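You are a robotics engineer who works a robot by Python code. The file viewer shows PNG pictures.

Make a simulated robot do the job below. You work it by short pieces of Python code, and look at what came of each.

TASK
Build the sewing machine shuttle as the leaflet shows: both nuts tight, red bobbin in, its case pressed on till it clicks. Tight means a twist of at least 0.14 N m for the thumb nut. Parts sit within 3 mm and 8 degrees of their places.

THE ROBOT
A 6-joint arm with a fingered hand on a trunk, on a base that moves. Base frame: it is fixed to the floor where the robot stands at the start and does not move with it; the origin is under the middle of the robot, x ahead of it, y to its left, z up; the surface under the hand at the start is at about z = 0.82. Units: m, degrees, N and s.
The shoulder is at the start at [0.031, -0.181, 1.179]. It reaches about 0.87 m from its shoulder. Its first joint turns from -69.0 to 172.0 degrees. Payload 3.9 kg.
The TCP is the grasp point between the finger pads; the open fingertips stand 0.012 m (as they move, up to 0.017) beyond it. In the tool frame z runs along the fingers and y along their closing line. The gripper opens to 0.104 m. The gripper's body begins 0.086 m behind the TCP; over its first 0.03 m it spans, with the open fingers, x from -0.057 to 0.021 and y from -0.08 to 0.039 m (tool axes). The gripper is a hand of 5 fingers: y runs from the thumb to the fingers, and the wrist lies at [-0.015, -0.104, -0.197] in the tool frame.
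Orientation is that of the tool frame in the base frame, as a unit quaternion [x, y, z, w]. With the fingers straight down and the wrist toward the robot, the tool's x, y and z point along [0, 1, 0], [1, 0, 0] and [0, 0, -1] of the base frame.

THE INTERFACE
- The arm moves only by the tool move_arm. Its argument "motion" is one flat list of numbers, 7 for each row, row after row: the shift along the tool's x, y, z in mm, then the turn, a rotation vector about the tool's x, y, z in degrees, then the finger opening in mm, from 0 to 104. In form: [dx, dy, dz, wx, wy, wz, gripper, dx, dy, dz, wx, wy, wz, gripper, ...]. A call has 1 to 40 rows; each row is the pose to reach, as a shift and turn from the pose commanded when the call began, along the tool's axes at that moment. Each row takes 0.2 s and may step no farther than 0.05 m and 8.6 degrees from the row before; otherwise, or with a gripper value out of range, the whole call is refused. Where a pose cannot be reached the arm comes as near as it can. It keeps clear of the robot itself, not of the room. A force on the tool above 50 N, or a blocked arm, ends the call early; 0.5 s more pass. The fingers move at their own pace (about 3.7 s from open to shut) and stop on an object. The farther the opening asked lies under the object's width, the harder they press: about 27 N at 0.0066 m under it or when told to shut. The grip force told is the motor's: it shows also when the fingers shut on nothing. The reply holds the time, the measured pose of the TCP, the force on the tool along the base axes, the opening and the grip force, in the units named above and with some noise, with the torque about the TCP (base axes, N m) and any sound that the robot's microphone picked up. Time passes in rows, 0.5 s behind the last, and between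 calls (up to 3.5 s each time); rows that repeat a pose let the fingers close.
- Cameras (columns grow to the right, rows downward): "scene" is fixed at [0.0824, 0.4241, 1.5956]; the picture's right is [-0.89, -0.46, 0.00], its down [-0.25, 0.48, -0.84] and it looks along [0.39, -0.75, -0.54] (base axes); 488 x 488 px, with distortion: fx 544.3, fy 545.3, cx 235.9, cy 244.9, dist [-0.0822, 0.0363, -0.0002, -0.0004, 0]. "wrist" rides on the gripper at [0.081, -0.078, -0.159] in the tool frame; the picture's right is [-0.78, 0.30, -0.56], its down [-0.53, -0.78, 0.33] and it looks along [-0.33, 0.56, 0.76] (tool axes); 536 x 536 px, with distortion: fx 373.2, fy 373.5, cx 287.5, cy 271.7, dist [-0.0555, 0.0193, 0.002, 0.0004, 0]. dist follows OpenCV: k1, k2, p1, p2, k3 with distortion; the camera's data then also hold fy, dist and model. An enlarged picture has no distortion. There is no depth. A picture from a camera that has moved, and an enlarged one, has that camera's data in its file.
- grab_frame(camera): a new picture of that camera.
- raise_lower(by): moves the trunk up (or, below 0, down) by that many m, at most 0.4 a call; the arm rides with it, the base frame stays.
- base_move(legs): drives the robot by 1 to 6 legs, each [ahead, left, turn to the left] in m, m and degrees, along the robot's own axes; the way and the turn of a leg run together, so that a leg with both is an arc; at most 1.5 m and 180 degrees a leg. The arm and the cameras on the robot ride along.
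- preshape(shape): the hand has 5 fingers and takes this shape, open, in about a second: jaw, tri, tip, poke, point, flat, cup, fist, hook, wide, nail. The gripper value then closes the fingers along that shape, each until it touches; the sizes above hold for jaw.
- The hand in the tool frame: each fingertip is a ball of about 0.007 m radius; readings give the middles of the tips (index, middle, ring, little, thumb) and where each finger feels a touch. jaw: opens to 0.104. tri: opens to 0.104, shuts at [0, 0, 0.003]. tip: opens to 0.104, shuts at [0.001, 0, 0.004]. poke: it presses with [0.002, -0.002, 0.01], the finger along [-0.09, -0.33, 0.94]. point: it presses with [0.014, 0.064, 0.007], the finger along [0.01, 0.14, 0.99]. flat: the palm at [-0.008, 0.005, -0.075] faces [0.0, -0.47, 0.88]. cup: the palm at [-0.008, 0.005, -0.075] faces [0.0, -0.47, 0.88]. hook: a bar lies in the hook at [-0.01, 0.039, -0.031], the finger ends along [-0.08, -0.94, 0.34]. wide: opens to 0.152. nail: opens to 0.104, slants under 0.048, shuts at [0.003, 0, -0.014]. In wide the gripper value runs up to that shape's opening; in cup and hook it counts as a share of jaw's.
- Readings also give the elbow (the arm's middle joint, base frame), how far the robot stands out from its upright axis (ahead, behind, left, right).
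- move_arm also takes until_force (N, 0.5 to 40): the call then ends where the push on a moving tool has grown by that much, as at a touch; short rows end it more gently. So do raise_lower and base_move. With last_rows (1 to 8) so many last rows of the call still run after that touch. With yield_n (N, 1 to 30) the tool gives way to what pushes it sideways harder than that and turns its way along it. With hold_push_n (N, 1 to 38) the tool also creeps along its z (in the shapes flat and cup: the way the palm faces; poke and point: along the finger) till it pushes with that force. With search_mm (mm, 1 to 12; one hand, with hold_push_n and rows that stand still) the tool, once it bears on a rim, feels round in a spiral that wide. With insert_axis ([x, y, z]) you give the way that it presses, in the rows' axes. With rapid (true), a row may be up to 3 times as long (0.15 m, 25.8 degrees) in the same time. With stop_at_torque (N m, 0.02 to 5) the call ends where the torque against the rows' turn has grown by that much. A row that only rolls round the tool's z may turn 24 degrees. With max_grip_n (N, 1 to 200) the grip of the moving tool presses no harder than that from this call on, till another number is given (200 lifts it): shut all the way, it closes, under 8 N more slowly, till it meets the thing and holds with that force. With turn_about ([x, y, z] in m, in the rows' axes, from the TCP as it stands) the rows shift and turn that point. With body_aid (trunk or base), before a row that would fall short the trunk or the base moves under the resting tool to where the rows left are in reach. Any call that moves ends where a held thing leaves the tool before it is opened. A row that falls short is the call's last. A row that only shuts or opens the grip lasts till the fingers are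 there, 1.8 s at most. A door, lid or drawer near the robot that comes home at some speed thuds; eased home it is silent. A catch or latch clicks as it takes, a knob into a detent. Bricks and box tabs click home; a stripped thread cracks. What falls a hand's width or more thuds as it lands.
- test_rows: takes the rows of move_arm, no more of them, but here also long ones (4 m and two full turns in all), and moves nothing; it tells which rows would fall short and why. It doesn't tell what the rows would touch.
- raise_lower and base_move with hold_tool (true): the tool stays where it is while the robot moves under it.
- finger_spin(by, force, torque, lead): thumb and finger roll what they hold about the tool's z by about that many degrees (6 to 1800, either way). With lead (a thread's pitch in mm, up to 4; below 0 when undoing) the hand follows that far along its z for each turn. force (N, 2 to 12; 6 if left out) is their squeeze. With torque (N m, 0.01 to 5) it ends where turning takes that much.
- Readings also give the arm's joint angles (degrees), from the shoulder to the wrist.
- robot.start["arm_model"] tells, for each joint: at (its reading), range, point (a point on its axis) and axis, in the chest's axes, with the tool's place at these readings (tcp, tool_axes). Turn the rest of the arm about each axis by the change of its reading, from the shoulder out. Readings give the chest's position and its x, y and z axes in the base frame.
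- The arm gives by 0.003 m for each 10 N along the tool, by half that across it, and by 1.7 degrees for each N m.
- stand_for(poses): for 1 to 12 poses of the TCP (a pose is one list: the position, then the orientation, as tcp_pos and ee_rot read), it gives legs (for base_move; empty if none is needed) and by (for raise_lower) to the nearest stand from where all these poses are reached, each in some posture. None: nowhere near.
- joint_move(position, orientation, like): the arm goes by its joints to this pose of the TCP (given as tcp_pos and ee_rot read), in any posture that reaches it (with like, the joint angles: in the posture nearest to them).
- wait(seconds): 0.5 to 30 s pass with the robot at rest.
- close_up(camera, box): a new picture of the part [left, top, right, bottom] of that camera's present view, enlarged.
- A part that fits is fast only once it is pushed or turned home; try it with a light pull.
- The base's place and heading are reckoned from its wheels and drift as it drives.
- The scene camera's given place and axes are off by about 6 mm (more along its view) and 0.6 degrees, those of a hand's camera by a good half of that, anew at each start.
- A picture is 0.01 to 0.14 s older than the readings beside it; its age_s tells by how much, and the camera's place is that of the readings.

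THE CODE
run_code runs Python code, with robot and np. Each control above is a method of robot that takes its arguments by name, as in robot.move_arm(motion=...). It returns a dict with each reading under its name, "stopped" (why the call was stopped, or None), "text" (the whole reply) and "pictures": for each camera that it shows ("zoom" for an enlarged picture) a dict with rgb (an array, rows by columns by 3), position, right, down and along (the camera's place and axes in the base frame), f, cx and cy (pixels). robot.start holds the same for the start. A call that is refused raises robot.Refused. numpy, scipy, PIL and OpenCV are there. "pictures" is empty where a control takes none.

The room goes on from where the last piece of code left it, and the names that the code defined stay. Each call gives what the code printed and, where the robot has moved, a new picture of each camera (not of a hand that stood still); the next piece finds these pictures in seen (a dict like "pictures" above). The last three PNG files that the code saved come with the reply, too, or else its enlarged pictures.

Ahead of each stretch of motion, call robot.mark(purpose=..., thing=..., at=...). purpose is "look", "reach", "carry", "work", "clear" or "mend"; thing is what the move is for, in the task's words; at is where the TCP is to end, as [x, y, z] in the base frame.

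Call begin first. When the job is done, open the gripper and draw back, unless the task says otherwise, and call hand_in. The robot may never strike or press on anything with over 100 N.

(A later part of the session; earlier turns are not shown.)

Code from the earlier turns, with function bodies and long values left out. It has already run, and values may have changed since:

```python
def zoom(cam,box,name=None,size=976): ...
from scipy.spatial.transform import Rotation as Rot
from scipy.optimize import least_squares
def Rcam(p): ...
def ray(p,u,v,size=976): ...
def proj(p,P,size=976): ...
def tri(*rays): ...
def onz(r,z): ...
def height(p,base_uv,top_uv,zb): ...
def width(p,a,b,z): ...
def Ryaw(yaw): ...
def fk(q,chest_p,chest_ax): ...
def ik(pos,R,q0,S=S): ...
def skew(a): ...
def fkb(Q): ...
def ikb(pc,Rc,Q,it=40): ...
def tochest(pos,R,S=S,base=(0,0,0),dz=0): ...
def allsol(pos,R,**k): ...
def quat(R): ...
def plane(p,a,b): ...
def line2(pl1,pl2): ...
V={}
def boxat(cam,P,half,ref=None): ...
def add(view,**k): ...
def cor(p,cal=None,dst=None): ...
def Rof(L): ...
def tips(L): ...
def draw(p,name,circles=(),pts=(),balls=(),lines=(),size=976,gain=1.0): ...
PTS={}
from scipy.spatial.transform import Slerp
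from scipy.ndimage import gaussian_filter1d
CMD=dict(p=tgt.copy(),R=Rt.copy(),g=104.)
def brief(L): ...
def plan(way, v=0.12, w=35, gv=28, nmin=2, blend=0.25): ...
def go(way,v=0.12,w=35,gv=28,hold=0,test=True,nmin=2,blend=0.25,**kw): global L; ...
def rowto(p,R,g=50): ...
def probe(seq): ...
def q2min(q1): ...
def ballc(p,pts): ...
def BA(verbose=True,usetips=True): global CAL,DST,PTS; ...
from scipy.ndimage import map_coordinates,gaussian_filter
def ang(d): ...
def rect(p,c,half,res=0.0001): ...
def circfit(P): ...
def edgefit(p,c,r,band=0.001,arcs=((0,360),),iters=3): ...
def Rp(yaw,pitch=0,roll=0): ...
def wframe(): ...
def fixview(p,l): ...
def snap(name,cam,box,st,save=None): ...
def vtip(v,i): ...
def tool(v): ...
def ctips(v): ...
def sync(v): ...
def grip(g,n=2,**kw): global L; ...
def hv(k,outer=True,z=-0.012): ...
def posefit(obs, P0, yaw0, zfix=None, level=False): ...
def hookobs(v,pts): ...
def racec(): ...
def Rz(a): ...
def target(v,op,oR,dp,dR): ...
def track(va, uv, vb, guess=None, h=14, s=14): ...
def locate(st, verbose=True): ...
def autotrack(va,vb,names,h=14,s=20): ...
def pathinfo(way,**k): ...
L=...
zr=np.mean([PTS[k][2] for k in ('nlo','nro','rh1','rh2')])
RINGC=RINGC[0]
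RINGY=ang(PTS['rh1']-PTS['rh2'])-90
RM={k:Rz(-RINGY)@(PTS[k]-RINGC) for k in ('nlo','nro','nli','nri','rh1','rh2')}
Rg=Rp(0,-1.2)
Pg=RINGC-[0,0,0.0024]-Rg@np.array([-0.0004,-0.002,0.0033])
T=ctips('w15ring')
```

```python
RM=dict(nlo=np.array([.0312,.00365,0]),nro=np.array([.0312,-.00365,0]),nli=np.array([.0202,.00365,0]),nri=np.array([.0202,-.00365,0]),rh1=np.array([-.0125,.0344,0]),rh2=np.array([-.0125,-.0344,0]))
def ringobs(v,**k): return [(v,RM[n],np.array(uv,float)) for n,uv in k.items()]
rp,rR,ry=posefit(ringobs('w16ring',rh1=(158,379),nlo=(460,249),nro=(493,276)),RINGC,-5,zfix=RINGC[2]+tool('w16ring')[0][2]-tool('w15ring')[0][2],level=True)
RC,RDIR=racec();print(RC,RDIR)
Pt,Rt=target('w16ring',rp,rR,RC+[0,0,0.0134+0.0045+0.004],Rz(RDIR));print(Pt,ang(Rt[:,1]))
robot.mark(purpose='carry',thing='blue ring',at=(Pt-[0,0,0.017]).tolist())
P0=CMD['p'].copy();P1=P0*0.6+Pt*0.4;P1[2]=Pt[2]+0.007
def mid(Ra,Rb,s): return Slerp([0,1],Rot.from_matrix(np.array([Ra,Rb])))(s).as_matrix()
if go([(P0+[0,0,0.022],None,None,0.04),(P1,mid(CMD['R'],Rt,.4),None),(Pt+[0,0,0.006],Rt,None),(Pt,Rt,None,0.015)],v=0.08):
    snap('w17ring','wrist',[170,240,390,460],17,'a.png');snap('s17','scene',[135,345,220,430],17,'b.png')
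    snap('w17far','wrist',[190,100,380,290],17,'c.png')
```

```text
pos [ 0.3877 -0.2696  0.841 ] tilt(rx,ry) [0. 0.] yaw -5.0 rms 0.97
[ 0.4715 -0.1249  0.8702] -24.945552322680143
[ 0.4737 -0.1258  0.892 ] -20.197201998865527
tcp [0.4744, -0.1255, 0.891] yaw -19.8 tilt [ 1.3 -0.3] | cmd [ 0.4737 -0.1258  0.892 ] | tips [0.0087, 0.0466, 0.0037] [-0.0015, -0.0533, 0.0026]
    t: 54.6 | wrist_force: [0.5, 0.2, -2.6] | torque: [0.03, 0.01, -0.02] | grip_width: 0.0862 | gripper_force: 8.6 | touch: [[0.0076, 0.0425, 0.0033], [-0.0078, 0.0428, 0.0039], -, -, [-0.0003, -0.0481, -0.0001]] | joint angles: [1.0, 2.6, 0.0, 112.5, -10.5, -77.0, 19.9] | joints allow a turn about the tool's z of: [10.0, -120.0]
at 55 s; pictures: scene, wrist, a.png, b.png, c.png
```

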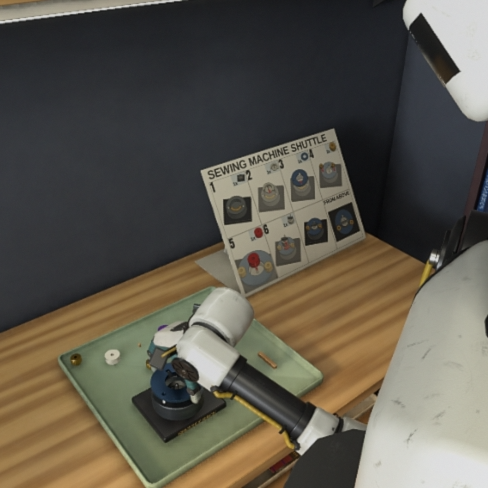

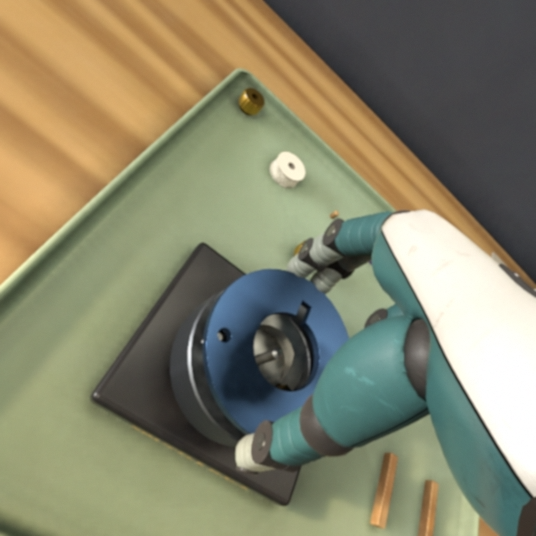

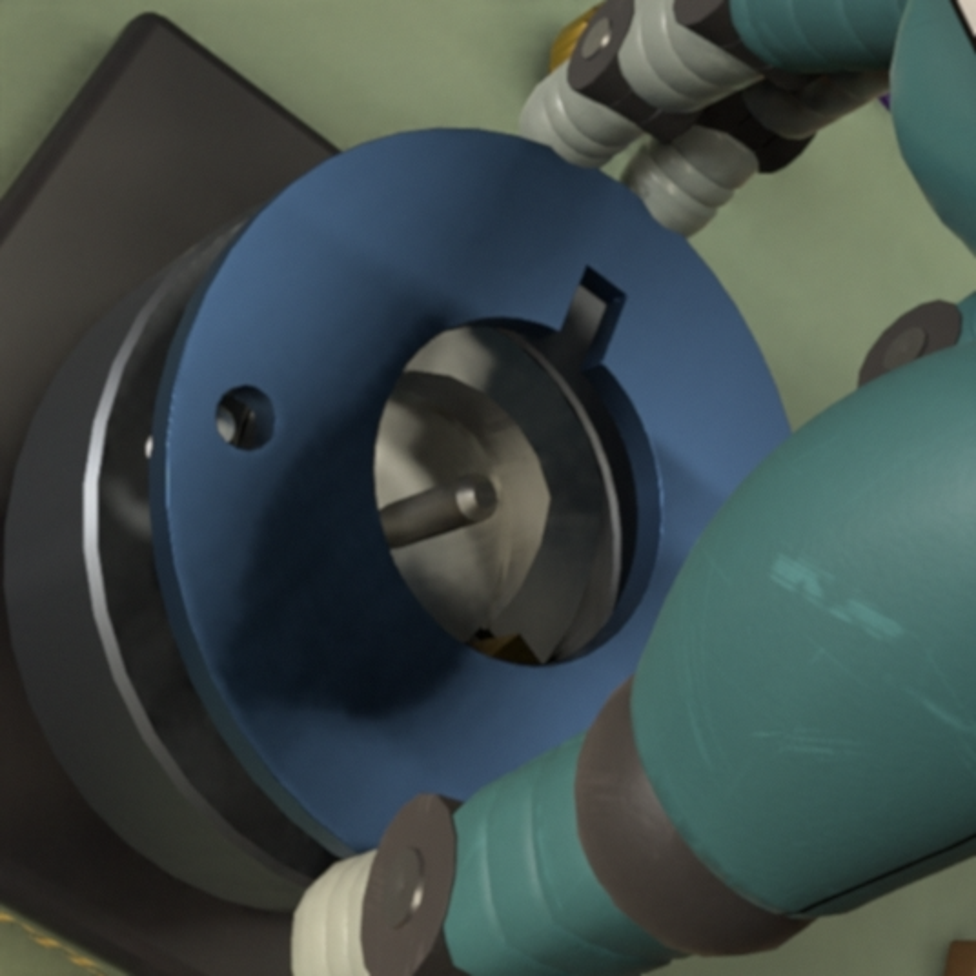

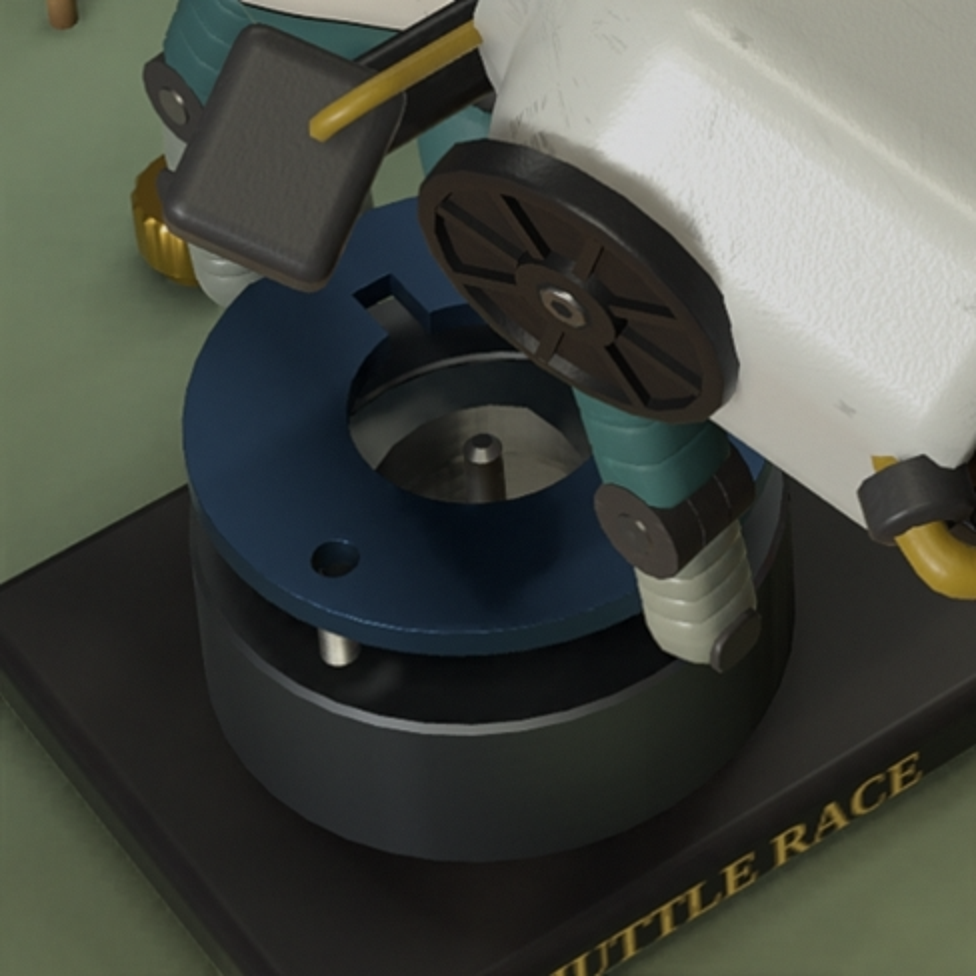

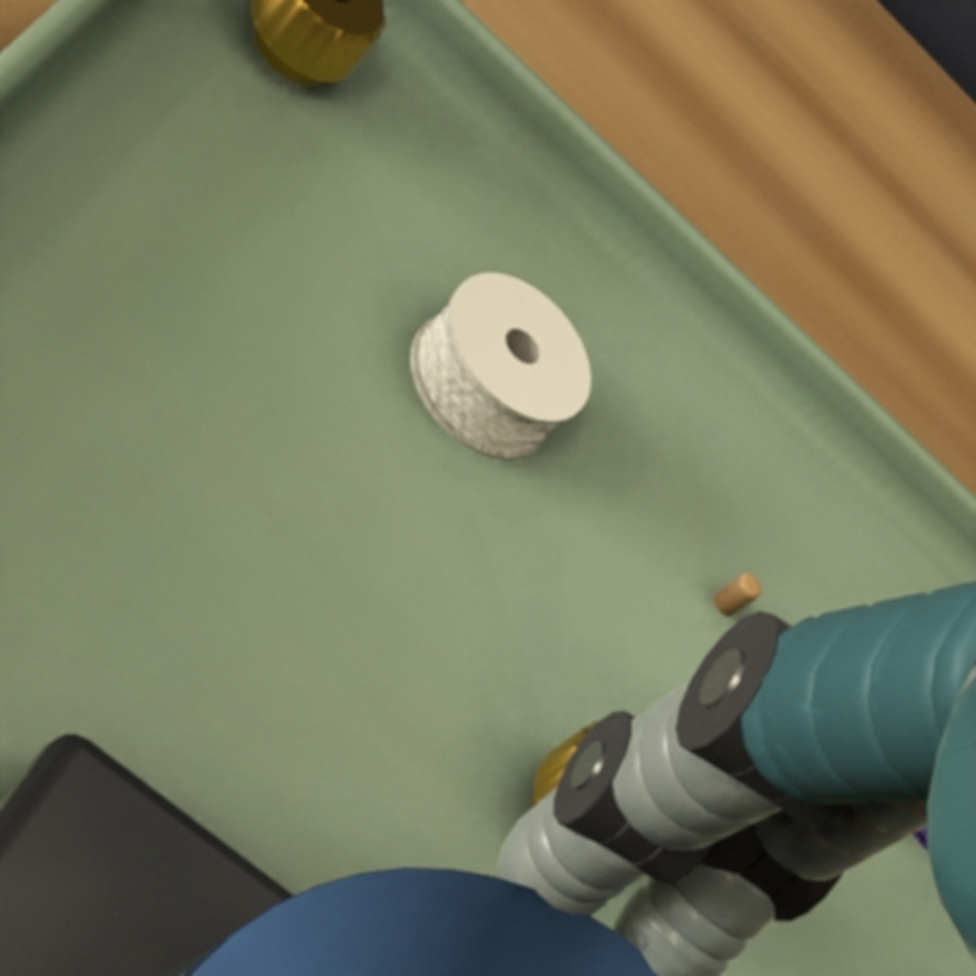

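```python
def register(v,ref='s10',uv=(800,850),h=30):
    p=V[v]
    if 'c0' not in p: p['c0']=(p['cx'],p['cy'])
    p['cx'],p['cy']=p['c0']
    o,d=ray(V[ref],*uv);g=proj(p,o+d)[0]
    u,sc_=track(ref,uv,v,g,h=h,s=6);dd=(u-g)/2
    if sc_>0.9: p['cx']+=dd[0];p['cy']+=dd[1]
    print('register',v,(dd*2).round(1),sc_)
for v in ('s11','s12','s13','s14race','s17'): register(v)
add('w17ring',hpin=(483,496));add('w17far',white=(522,346),peg=(751,586))
BA(['hpin','st1','st2'])
def edgepts(p,c,R,r,band,arcs,step=3.):
    q=cor(p);im=p['rgb'].astype(float)
    th=np.radians(np.concatenate([np.arange(a,b,step) for a,b in arcs]));rr=r+np.linspace(-band,band,41)
    X=c+np.stack([np.outer(np.cos(th),rr),np.outer(np.sin(th),rr),np.zeros((len(th),41))],-1)@R.T
    uv=proj(q,X.reshape(-1,3),None)
    I=np.stack([map_coordinates(im[:,:,k],[uv[:,1],uv[:,0]],order=3,mode='nearest') for k in range(3)],-1).reshape(len(th),41,3)
    G=np.linalg.norm(gaussian_filter1d(I,2,axis=1,order=1),axis=2);j=G.argmax(1);ok=(j>1)&(j<39)&(G.max(1)>0.2*np.median(G.max(1)))
    return proj(q,X[np.arange(len(th)),j][ok])
def posefit2(obs,circs,P0,yaw0,tiltsd=None,iters=3,band=0.0012,R0=None,zprior=None):
    # circs: (view, z in model, radius, arcs in model angles)
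    def RR(x): return Rot.from_rotvec(np.radians([x[3],x[4],0])).as_matrix()@Rz(x[5])
    x=np.r_[np.array(P0)*1000,0,0,yaw0]
    if R0 is not None: x[3:5]=np.degrees([-R0[1,2],R0[0,2]])
    cv={v:cor(V[v]) for v in {o[0] for o in obs}|{c[0] for c in circs}}
    for it in range(iters):
        E=[]
        for v,z,r,arcs in circs:
            uv=edgepts(V[v],x[:3]/1000+RR(x)@[0,0,z],RR(x),r,band if it==0 else band*.6,arcs)
            E.append((cv[v]['position'],np.array([ray(cv[v],*u)[1] for u in uv]),z,r))
        def f(x):
            R=RR(x);res=[(proj(cv[v],x[:3]/1000+R@m)[0]-uv)/1.2 for v,m,uv in obs]
            for o,D,z,r in E:
                om=R.T@(o-x[:3]/1000);Dm=D@R;X=om+Dm*((z-om[2])/Dm[:,2])[:,None]
                res.append((np.hypot(X[:,0],X[:,1])-r)*1000/0.3)
            if tiltsd: res.append(x[3:5]/tiltsd)
            if zprior: res.append([(x[2]-zprior[0]*1000)/zprior[1]])
            res.append([(x[5]-yaw0)/100])
            return np.concatenate(res)
        s=least_squares(f,x,loss='cauchy',f_scale=1.5);x=s.x
    sd=np.sqrt(np.diag(np.linalg.pinv(s.jac.T@s.jac)))
    print('pos',(x[:3]/1000).round(4),'tilt',x[3:5].round(1),'yaw %.1f'%x[5],'med %.2f'%np.median(np.abs(s.fun)),'sd',sd.round(2),'pt res',(s.fun[:2*len(obs)]*1.2).round(1))
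    return x[:3]/1000,RR(x),x[5]
RC,RDIR=racec()
ob=ringobs('w17ring',rh1=(246,418),nlo=(588,264),nro=(627,295))+ringobs('s17',rh1=(335.5,558.5),nlo=(351,294),nro=(391,273))
rp,rR,ry=posefit(ob,RC+[0,0,.022],-25,level=True)
rp,rR,ry=posefit2(ob,[('w17ring',0,.0452,((-40,-15),(25,170))),('w17ring',0,.0205,((20,340),)),('s17',0,.0452,((25,170),)),('s17',0,.0205,((20,190),))],rp,ry)
for h,s in (('rh1','st1'),('rh2','st2')): print(h,(rp+rR@(RM[h]-[0,0,.0045])-PTS[s])*1000)
print(RC,RDIR,PTS['hpin'])
```

```text
register s11 [-0.  0.] 1.0
register s12 [-0.2  0.4] 1.0
register s13 [1.  1.4] 0.99
register s14race [1.7 1.8] 0.99
register s17 [2.  1.9] 1.0
scene [ 5.14  4.76  9.21 -0.04  0.41  0.3 ] [2.4  2.1  3.21 0.11 0.15 0.12]
wrist [-2.31 -4.98 -2.57 -0.32 -0.07  0.15] [0.44 0.56 1.16 0.13 0.12 0.12]
{1: [-0.43, 0.57, 0.58, -0.06, -0.03, -0.01], 2: [0.34, 0.02, -0.95, -0.03, -0.03, 0.0], 3: [0.52, -0.71, 0.66, -0.01, -0.0, 0.01], 4: [-0.15, 0.63, -0.02, -0.0, 0.01, 0.01], 6: [-0.13, 0.26, 0.36, 0.03, 0.04, -0.03], 7: [-0.57, -0.42, 0.19, -0.01, 0.03, 0.02], 10: [0.14, -0.76, -0.03, -0.02, -0.01, 0.01], 11: [0.05, 0.71, -0.75, 0.06, 0.02, -0.01], 12: [-0.7, 0.35, -0.5, 0.02, 0.03, -0.01], 13: [0.59, 0.23, 0.21, 0.0, -0.02, 0.01], 14: [0.93, 0.33, 0.31, 0.04, -0.02, -0.03], 15: [-0.36, -0.89, -0.24, -0.02, 0.03, -0.01], 17: [-0.26, -0.12, -0.14, 0.01, 0.02, -0.0]}
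hpin [ 0.4723 -0.1246  0.8816] [0.4 0.6 0.7]
st1 [ 0.4748 -0.0882  0.8837] [0.4 0.6 0.7]
st2 [ 0.4457 -0.1508  0.8836] [0.5 0.6 0.8]
rms 0.57 [('zs1', 'd1o', [-3.5, -0.3])] tips [[-8.0, -1.0], [2.0, 1.0], [4.0, 5.0], [2.0, 1.0], [-0.0, -7.0]]
pos [ 0.4721 -0.1253  0.8901] tilt(rx,ry) [-0. -0.] yaw -24.0 rms 0.61
pos [ 0.4722 -0.1252  0.89  ] tilt [ 0.  -0.7] yaw -24.0 med 0.24 sd [0.06 0.08 0.12 0.1  0.13 0.16] pt res [-0.4 -0.6 -1.5 -1.3  1.1 -0.7 -0.7  0.  -0.4 -0.9 -0.8 -1.3]
rh1 [-0.0326 -0.5243  1.7808]
rh2 [ 1.0923 -0.809   1.5727]
[ 0.4717 -0.1248  0.8703] -24.96616026229313 [ 0.4723 -0.1246  0.8816]
at 55 s; pictures: none, as the robot has not moved
```

```python
sync('w17ring')
Pt,Rt=target('w17ring',rp,rR,np.r_[RC[0],RC[1]+0.0001,rp[2]-0.0008],Rz(RDIR));print(Pt-CMD['p'])
go([(Pt,Rt,None,0.003),(Pt-[0,0,0.004],Rt,None,0.006),(Pt-[0,0,0.0145],Rt,None,0.012)],until_force=4,hold=2)
snap('w18ring','wrist',[170,240,390,460],18,'a.png');snap('s18','scene',[135,345,220,430],18,'b.png');register('s18')
```

```text
[-0.0005  0.0005 -0.0008]
tcp [0.4728, -0.124, 0.8782] yaw -21.2 tilt [ 0.5 -0.2] | cmd [ 0.4739 -0.1247  0.8761] | tips [0.0083, 0.0483, 0.0037] [0.0004, -0.0528, 0.0027]
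    t: 57.6 | wrist_force: [2.0, 0.1, -1.2] | mean force: [1.54, -0.42, -1.64] | torque: [-0.01, 0.0, 0.05] | grip_width: 0.086 | gripper_force: 8.1 | touch: [[0.0073, 0.0419, 0.0041], [-0.0096, 0.0438, 0.004], -, -, [0.0, -0.0477, -0.0003]] | joint angles: [0.6, 2.2, 0.0, 110.4, -11.4, -75.6, 21.3] | joints allow a turn about the tool's z of: [10.0, -120.0]
register s18 [2.4 3. ] 0.98
at 58 s; pictures: scene, wrist, a.png, b.png
```

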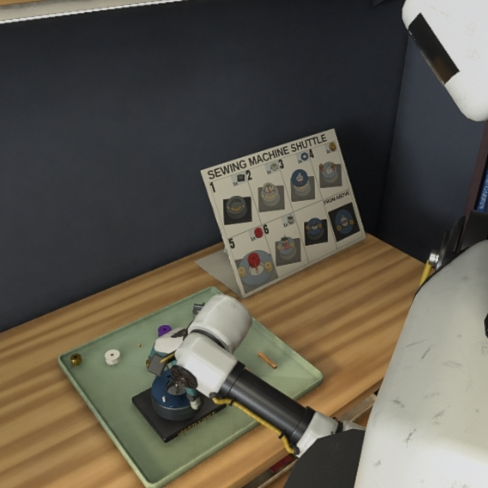

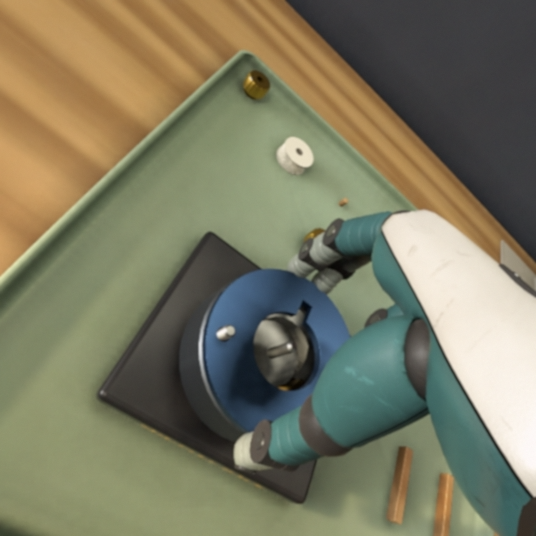

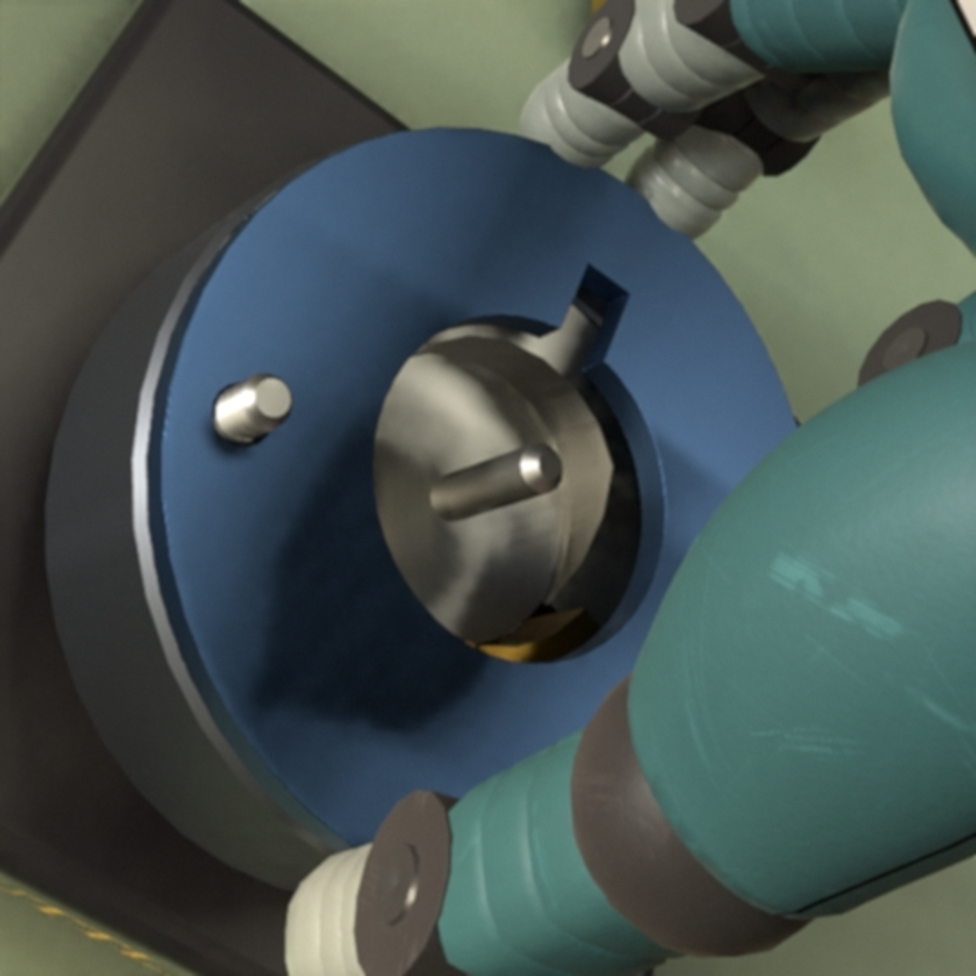

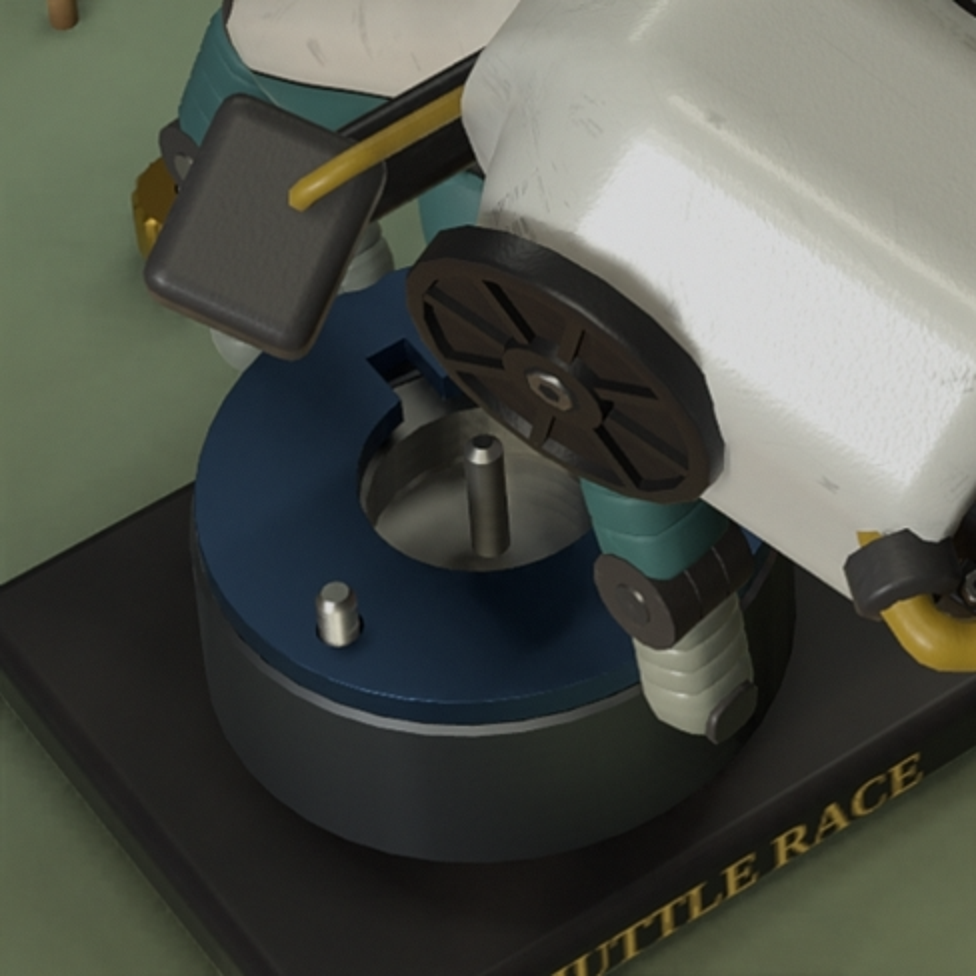

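```python
add('w18ring',st1=(273,399),hpin=(549,467));locate(18);sync('w18ring');print(CMD['p'])
P0=CMD['p']-[0,0,0.0015]
go([(P0,None,None,0.006)],test=False)
robot.mark(purpose='clear',thing='blue ring',at=(P0+[0,0,0.03]).tolist())
go([(None,None,100),(P0+[0,0,0.0005],None,100,0.002),(P0+[0,0,0.03],None,100,0.05)])
if 'touch' not in L:
    NB=PTS['nutB'].copy()
    robot.mark(purpose='reach',thing='thumb nut',at=(NB-[0,0,0.0025]).tolist())
    if go([(NB*[.6,.6,0]+CMD['p']*[.4,.4,0]+[0,0,.906],0,65),(NB+[0,0,0.035],18,40)]):
        L=robot.preshape(shape='tip');brief(L);CMD['g']=L['grip_width']*1000
        snap('w19nut','wrist',[190,280,330,420],19,'a.png')
        snap('s19','scene',[135,345,220,430],19,'b.png');register('s19')
        snap('w19far','wrist',[150,130,400,380],19,'c.png')
```

```text
station 18 [ 0.79 -0.27 -0.35 -0.   -0.01  0.02] res [ 0.2  0.7 -0.2 -0.8]
[ 0.4733 -0.125   0.8777]
tcp [0.4725, -0.125, 0.8766] yaw -21.2 tilt [ 0.5 -0.2] | cmd [ 0.4733 -0.125   0.8762] | tips [0.0083, 0.0483, 0.0037] [0.0004, -0.0528, 0.0027]
    t: 58.6 | wrist_force: [1.6, -2.1, 0.0] | torque: [-0.04, -0.06, 0.07] | grip_width: 0.086 | gripper_force: 8.7 | touch: [[0.007, 0.0427, 0.0037], [-0.0094, 0.0428, 0.0045], -, -, [-0.0003, -0.0465, 0.0007]] | joint angles: [0.5, 2.1, 0.0, 110.3, -11.5, -75.2, 21.3] | joints allow a turn about the tool's z of: [0.0, -120.0]
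tcp [0.4718, -0.125, 0.9057] yaw -21.2 tilt [ 0.6 -0. ] | cmd [ 0.4733 -0.125   0.9062] | tips [0.0094, 0.0549, 0.0046] [0.0006, -0.057, 0.0018]
    t: 64.2 | wrist_force: [-0.4, -0.3, -0.3] | torque: [0.01, 0.01, -0.01] | grip_width: 0.0972 | gripper_force: 0.1 | joint angles: [2.3, 2.3, 0.0, 114.2, -11.0, -80.9, 20.3] | joints allow a turn about the tool's z of: [10.0, -120.0]
tcp [0.5675, -0.1803, 0.88] yaw 18.0 tilt [-0.  -0.3] | cmd [ 0.5673 -0.1803  0.8789] | tips [0.0079, 0.0276, 0.0036] [-0.0003, -0.0272, 0.0029]
    t: 67.3 | wrist_force: [0.1, 0.1, 0.4] | torque: [0.02, 0.01, -0.01] | grip_width: 0.0396 | gripper_force: 0.1 | joint angles: [18.5, 21.1, 0.0, 88.6, 32.1, -71.6, -18.7] | joints allow a turn about the tool's z of: [150.0, -70.0]
tcp [0.5673, -0.1802, 0.8799] yaw 18.0 tilt [ 0.1 -0.3] | cmd [ 0.5673 -0.1803  0.8789] | tips [0.0011, 0.0535, 0.0038] [-0.0001, -0.0573, 0.0017]
    t: 68.2 | wrist_force: [-1.3, -0.6, -0.5] | torque: [0.0, -0.01, -0.01] | grip_width: 0.0946 | gripper_force: 0.0 | joint angles: [18.4, 21.1, 0.0, 88.7, 32.1, -71.6, -18.6]
register s19 [3.  2.2] 0.98
at 70 s; pictures: scene, wrist, a.png, b.png, c.png
```

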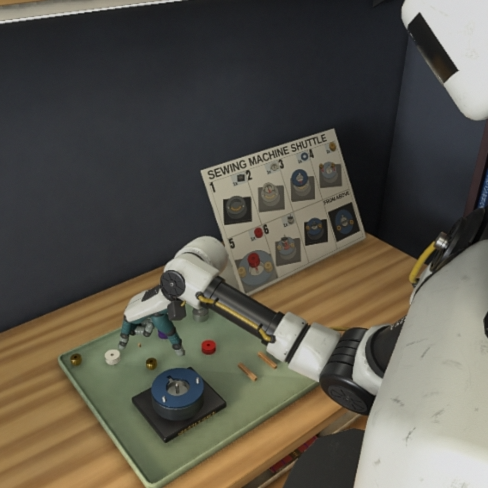

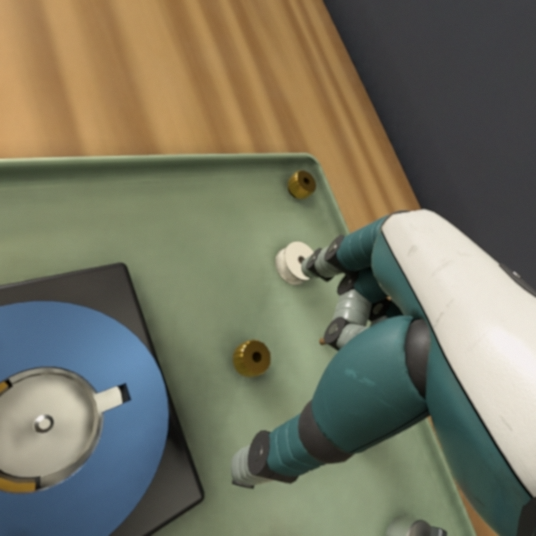

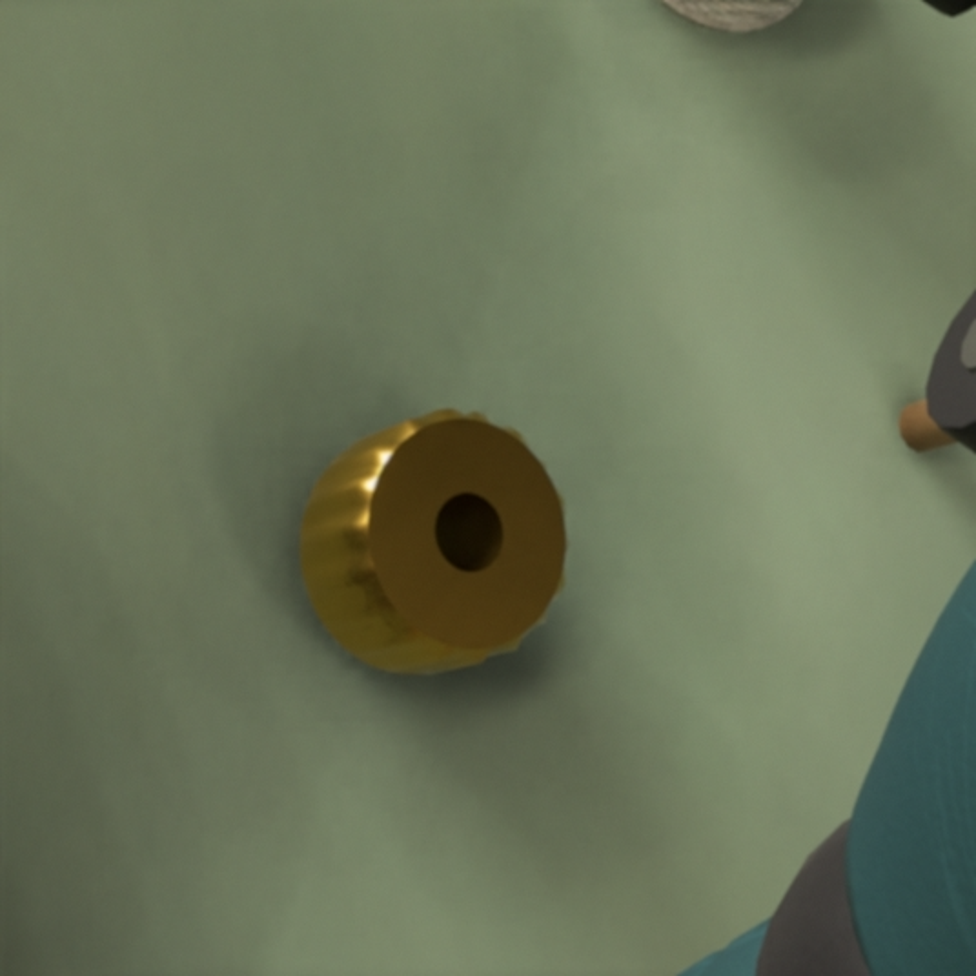

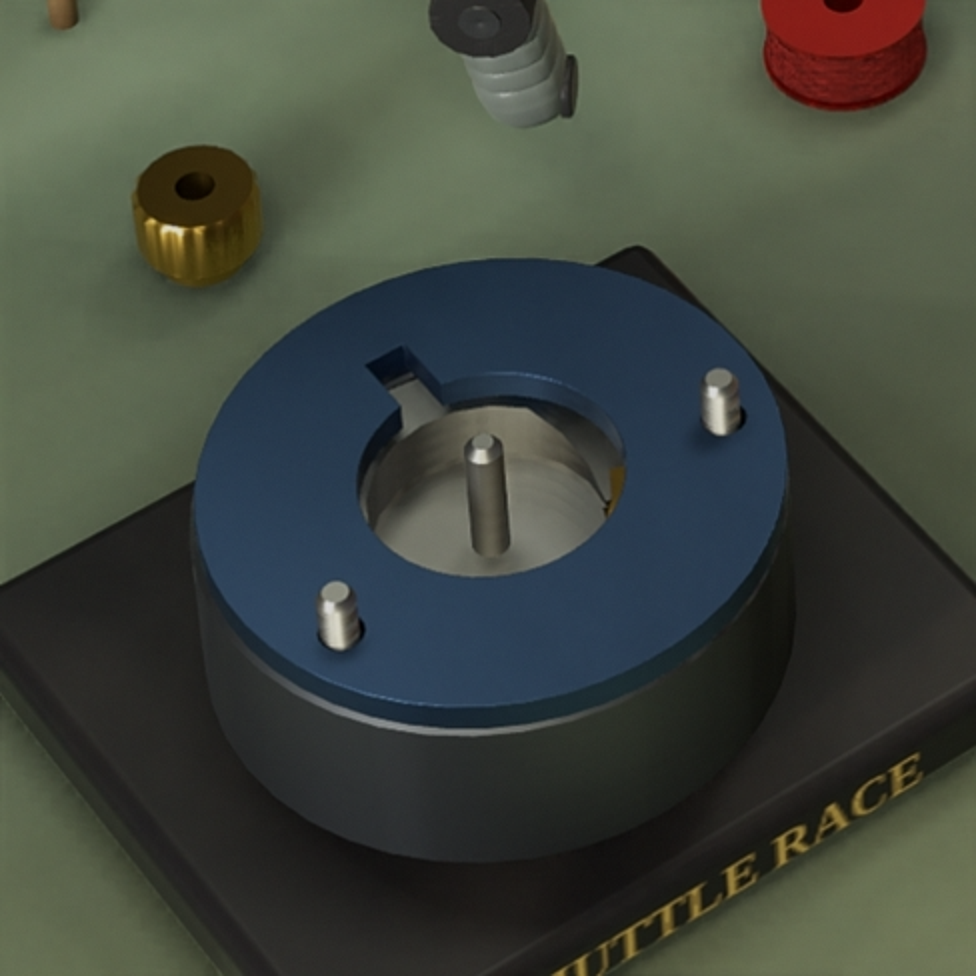

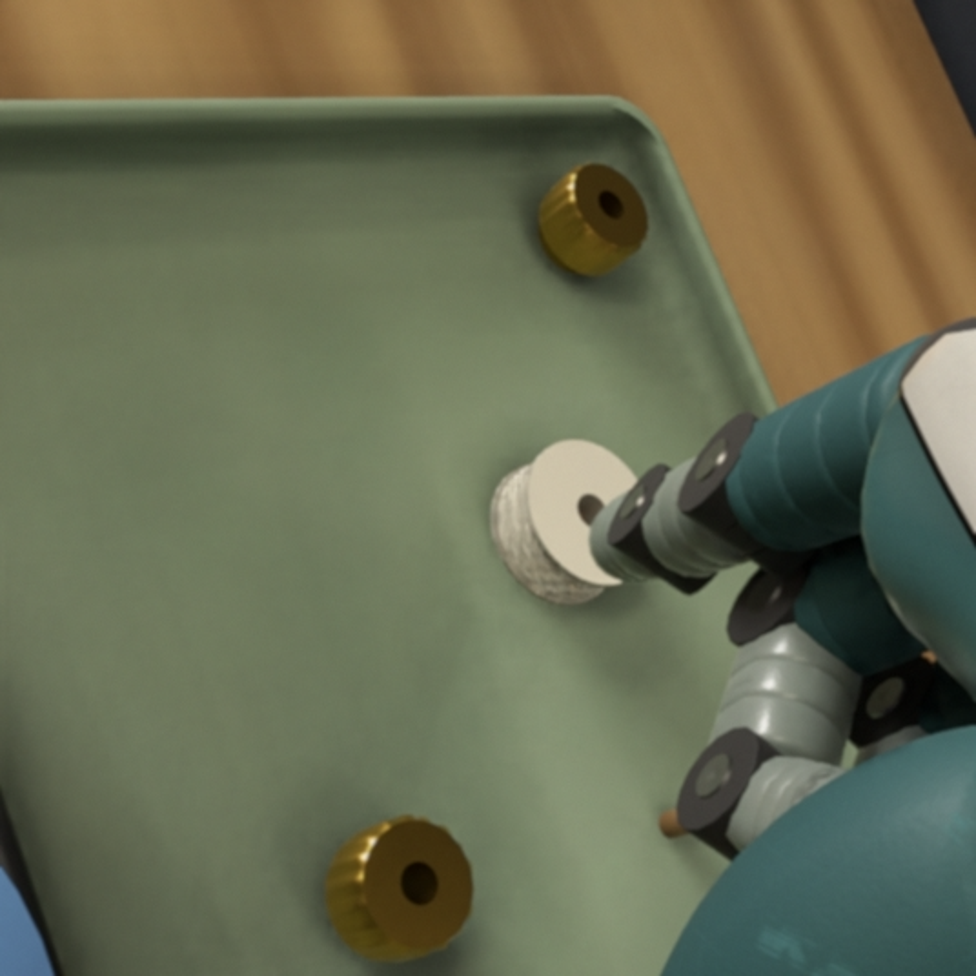

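```python
snap('w19race','wrist',[0,355,140,495],19,'c.png')
add('w19nut',nutB=(468.5,532));add('w19far',nutA=(610,204));locate(19)
sync('w19nut');CMD['g']=104
Rg=Ryaw(18);Pg=PTS['nutB']-[0,0,0.0058]-Rg@np.array([0.0002,-0.0004,0.0035])
for nm,y in (('st2',18),('st2',-15),('st1',45),('st1',5),('nutA',20),('nutA',45),('nutA',0),('nutA',-20)):
    pc,Rc,C,cp=tochest(PTS[nm]+[0.001,0.004,0.002+(0.01 if nm!='nutA' else -0.002)],Ryaw(y),S=L);Q,e,sv,P=ikb(pc,Rc,np.array([[20,5,90,-10,-80,20.]]),100);print(nm,y,Q[0].round(0),'m%.0f'%(Q[0,1]-q2min(Q[0,0])),sv.round(3),e.round(1))
if go([(Pg+[0,0,0.016],Rg,34,0.04),(Pg,Rg,33,0.02)]):
    snap('w20nut','wrist',[205,278,335,408],20)
    T=ctips('w20nut');draw(V['w20nut'],'a.png',balls=[(T[0],.0064),(T[4],.0078)],pts=[PTS['nutB']])
    snap('s20','scene',[115,320,200,405],20,'b.png')
```

```text
station 19 [-0.1   0.05 -0.06  0.   -0.   -0.01] res [-0.1 -0.   0.2  0.1]
st2 18 [ -6.  30. 118.  34. -71.  -4.] m28 [0.069] [0.]
st2 -15 [ -4.  12. 118.   1. -78.  20.] m10 [0.077] [0.]
st1 45 [  7.  20. 110.  43. -85. -33.] m24 [0.081] [0.]
st1 5 [  2.   5. 115.   7. -80.  -2.] m5 [0.082] [0.]
nutA 20 [ 58.   8.  19.  27. -45. -39.] m24 [0.005] [0.]
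nutA 45 [ 48.  10.  42.  37. -65. -59.] m26 [0.009] [29.2]
nutA 0 [ 47.   4.  36.   6. -46.  -5.] m20 [0.047] [0.]
nutA -20 [ 47.   1.  34. -15. -46.  27.] m17 [0.048] [0.]
tcp [0.5661, -0.1803, 0.8403] yaw 18.0 tilt [-0.2  0.3] | cmd [ 0.5677 -0.1803  0.8416] | tips [0.0006, 0.023, 0.0044] [0.0005, -0.0242, 0.003]
    t: 77.7 | wrist_force: [0.5, -0.1, -0.2] | torque: [0.0, 0.01, 0.01] | grip_width: 0.0345 | gripper_force: 0.0 | joint angles: [18.2, 19.9, 0.0, 82.4, 32.6, -66.3, -22.0] | joints allow a turn about the tool's z of: [140.0, -60.0]
at 78 s; pictures: scene, wrist, c.png, a.png, b.png
```

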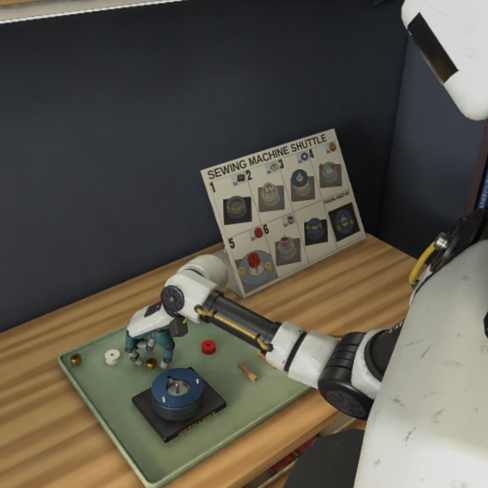

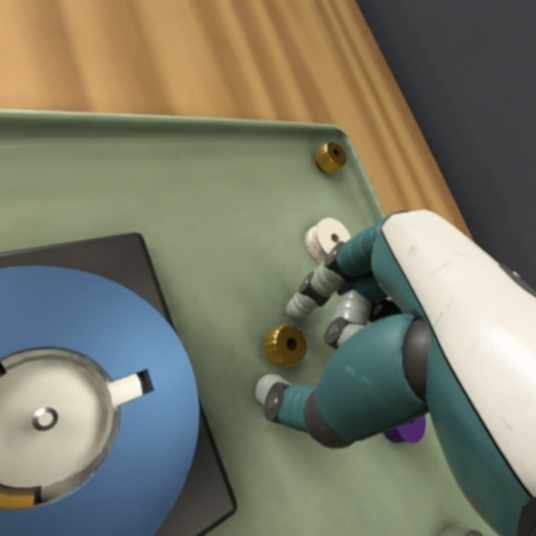

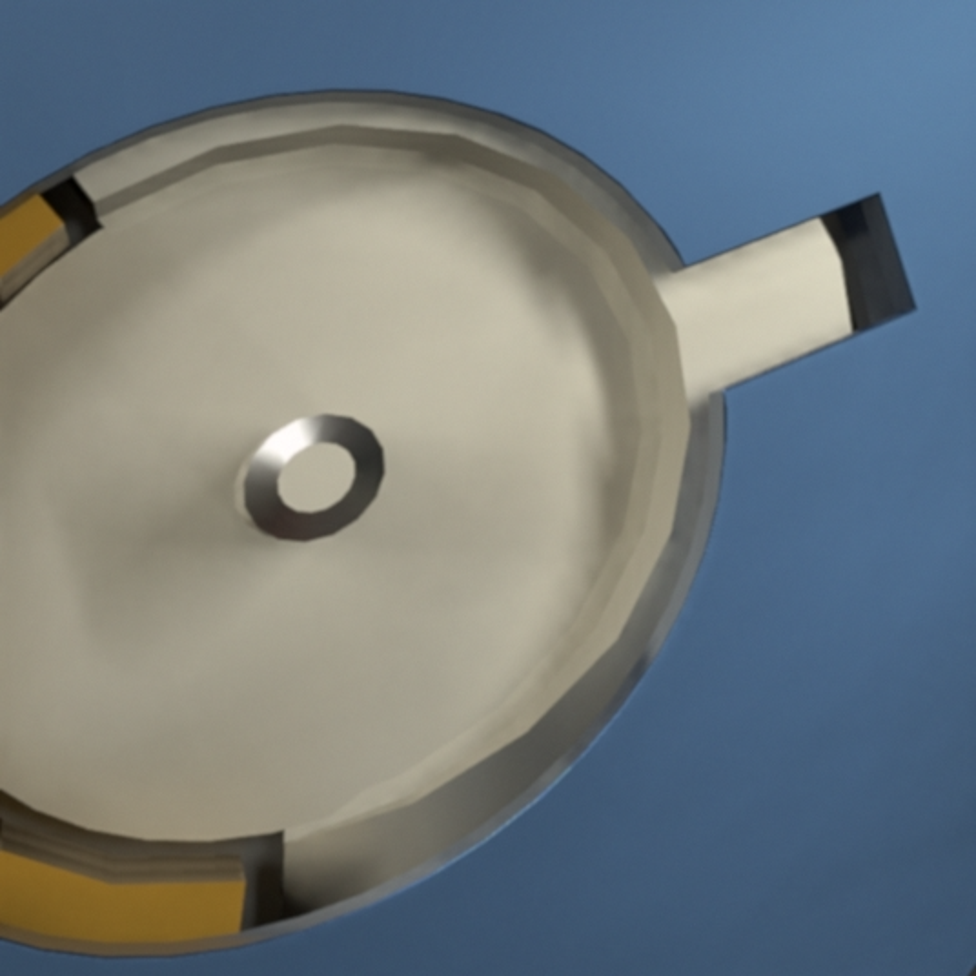

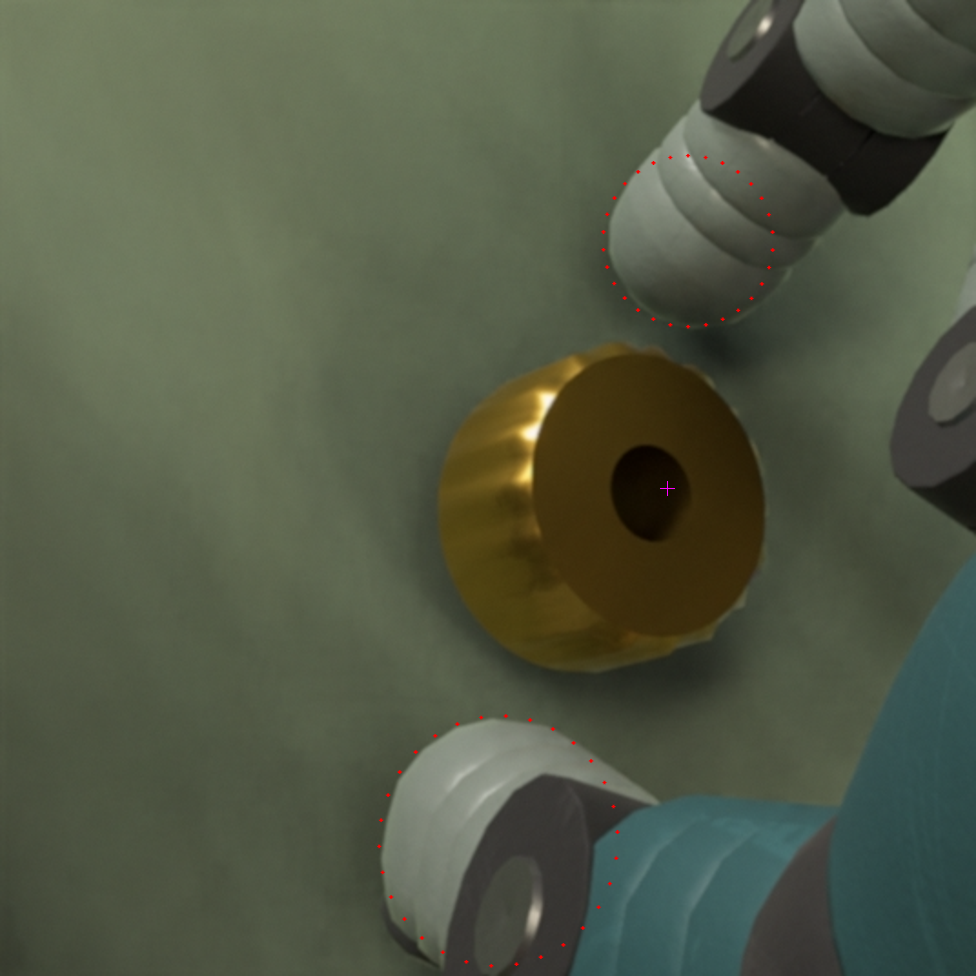

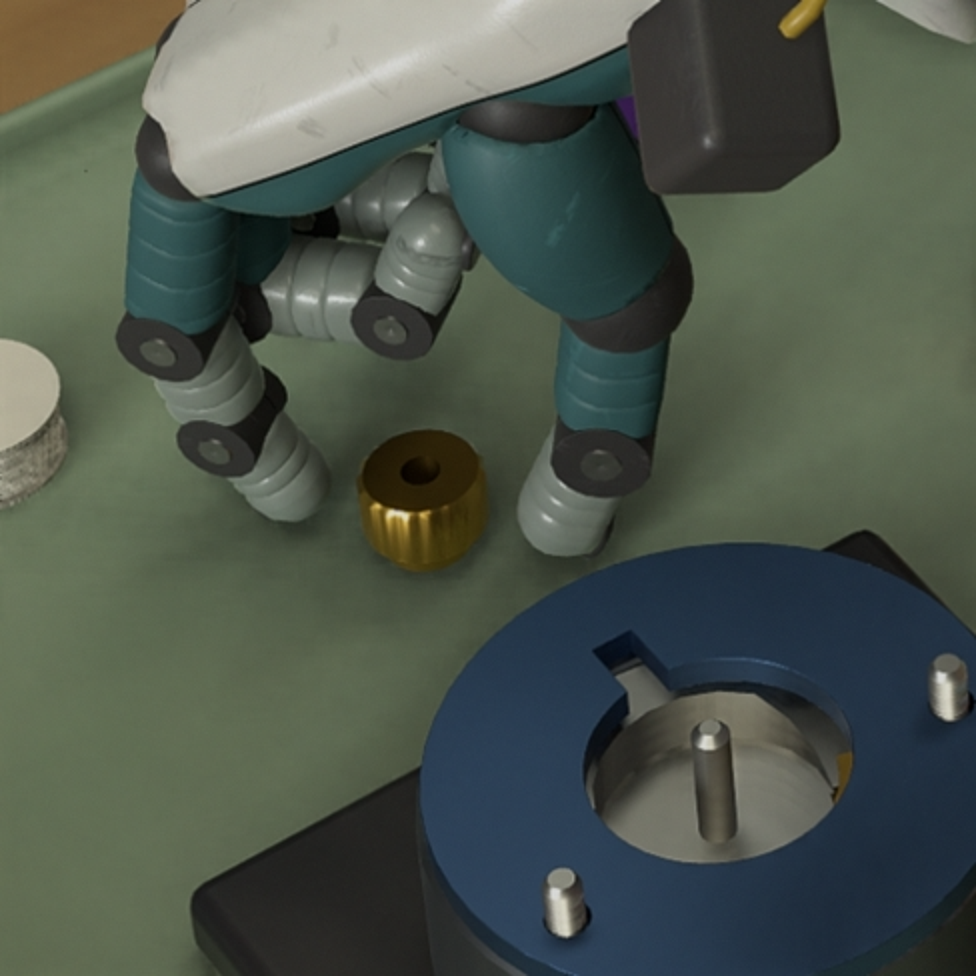

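```python
snap('w20race','wrist',[0,350,140,490],20)
add('w19race',hpin=(316,478),rnlo=(878,192),rnro=(917,309));add('s19',rnlo=(364,366),rnro=(403,345))
u,s_=track('w19race',(316,478),'w20race',proj(cor(V['w20race']),PTS['hpin'])[0],h=30,s=30);print(u,s_)
add('w20nut',nutB=(651,493))
c,r,*_=edgefit(V['w20race'],onz(ray(cor(V['w20race']),*u),PTS['hpin'][2]),0.0016,0.0006);u=proj(cor(V['w20race']),c)[0];print(u,r)
add('w20race',hpin=u)
BA(['hpin','st1','st2','nutB','nutA','rnlo','rnro'])
t,R=tool('w20nut');print(t,(PTS['nutB']-t)@R*1000)
```

```text
[333.8628 486.952 ] 0.78
[324.9357 478.1532] 0.00161
scene [ 5.43  4.75  9.4  -0.05  0.4   0.3 ] [2.33 2.02 2.96 0.11 0.14 0.11]
wrist [-2.27 -4.92 -2.46 -0.31 -0.08  0.15] [0.42 0.53 1.02 0.13 0.11 0.12]
{1: [-0.53, 0.62, 0.57, -0.06, -0.02, -0.01], 2: [0.29, 0.06, -0.97, -0.02, -0.03, 0.0], 3: [0.47, -0.67, 0.64, -0.01, 0.0, 0.0], 4: [-0.2, 0.68, -0.04, -0.0, 0.01, 0.01], 6: [-0.19, 0.31, 0.34, 0.03, 0.04, -0.03], 7: [-0.66, -0.38, 0.15, -0.01, 0.03, 0.02], 10: [0.01, -0.72, -0.03, -0.02, -0.01, 0.01], 11: [-0.05, 0.76, -0.77, 0.06, 0.02, -0.01], 12: [-0.81, 0.4, -0.5, 0.03, 0.03, -0.01], 13: [0.51, 0.26, 0.16, 0.01, -0.02, 0.01], 14: [0.82, 0.37, 0.3, 0.03, -0.02, -0.04], 15: [-0.46, -0.86, -0.27, -0.02, 0.03, -0.01], 17: [-0.39, -0.09, -0.14, 0.01, 0.02, -0.0], 18: [0.58, -0.14, -0.19, 0.0, -0.02, 0.03], 19: [-0.04, -0.0, -0.22, 0.02, 0.01, -0.01], 20: [0.52, -0.31, 0.68, -0.02, -0.03, -0.01]}
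hpin [ 0.4722 -0.1247  0.8816] [0.4 0.5 0.7]
nutA [ 0.7039 -0.1215  0.844 ] [0.6 0.6 0.8]
nutB [ 0.5672 -0.1803  0.8438] [0.4 0.5 0.7]
rnlo [ 0.5008 -0.1344  0.8752] [0.4 0.5 0.8]
rnro [ 0.4978 -0.1411  0.875 ] [0.4 0.5 0.8]
st1 [ 0.4748 -0.0882  0.8837] [0.4 0.5 0.7]
st2 [ 0.4456 -0.1508  0.8835] [0.4 0.5 0.7]
rms 0.55 [('zs1', 'd1o', [-3.6, -0.3])] tips [[-8.0, -1.0], [2.0, 1.0], [4.0, 6.0], [2.0, 1.0], [-1.0, -7.0]]
[ 0.5673 -0.1809  0.8413] [ 0.6149  0.1333 -2.504 ]
at 78 s; pictures: 210_zoom.png
```

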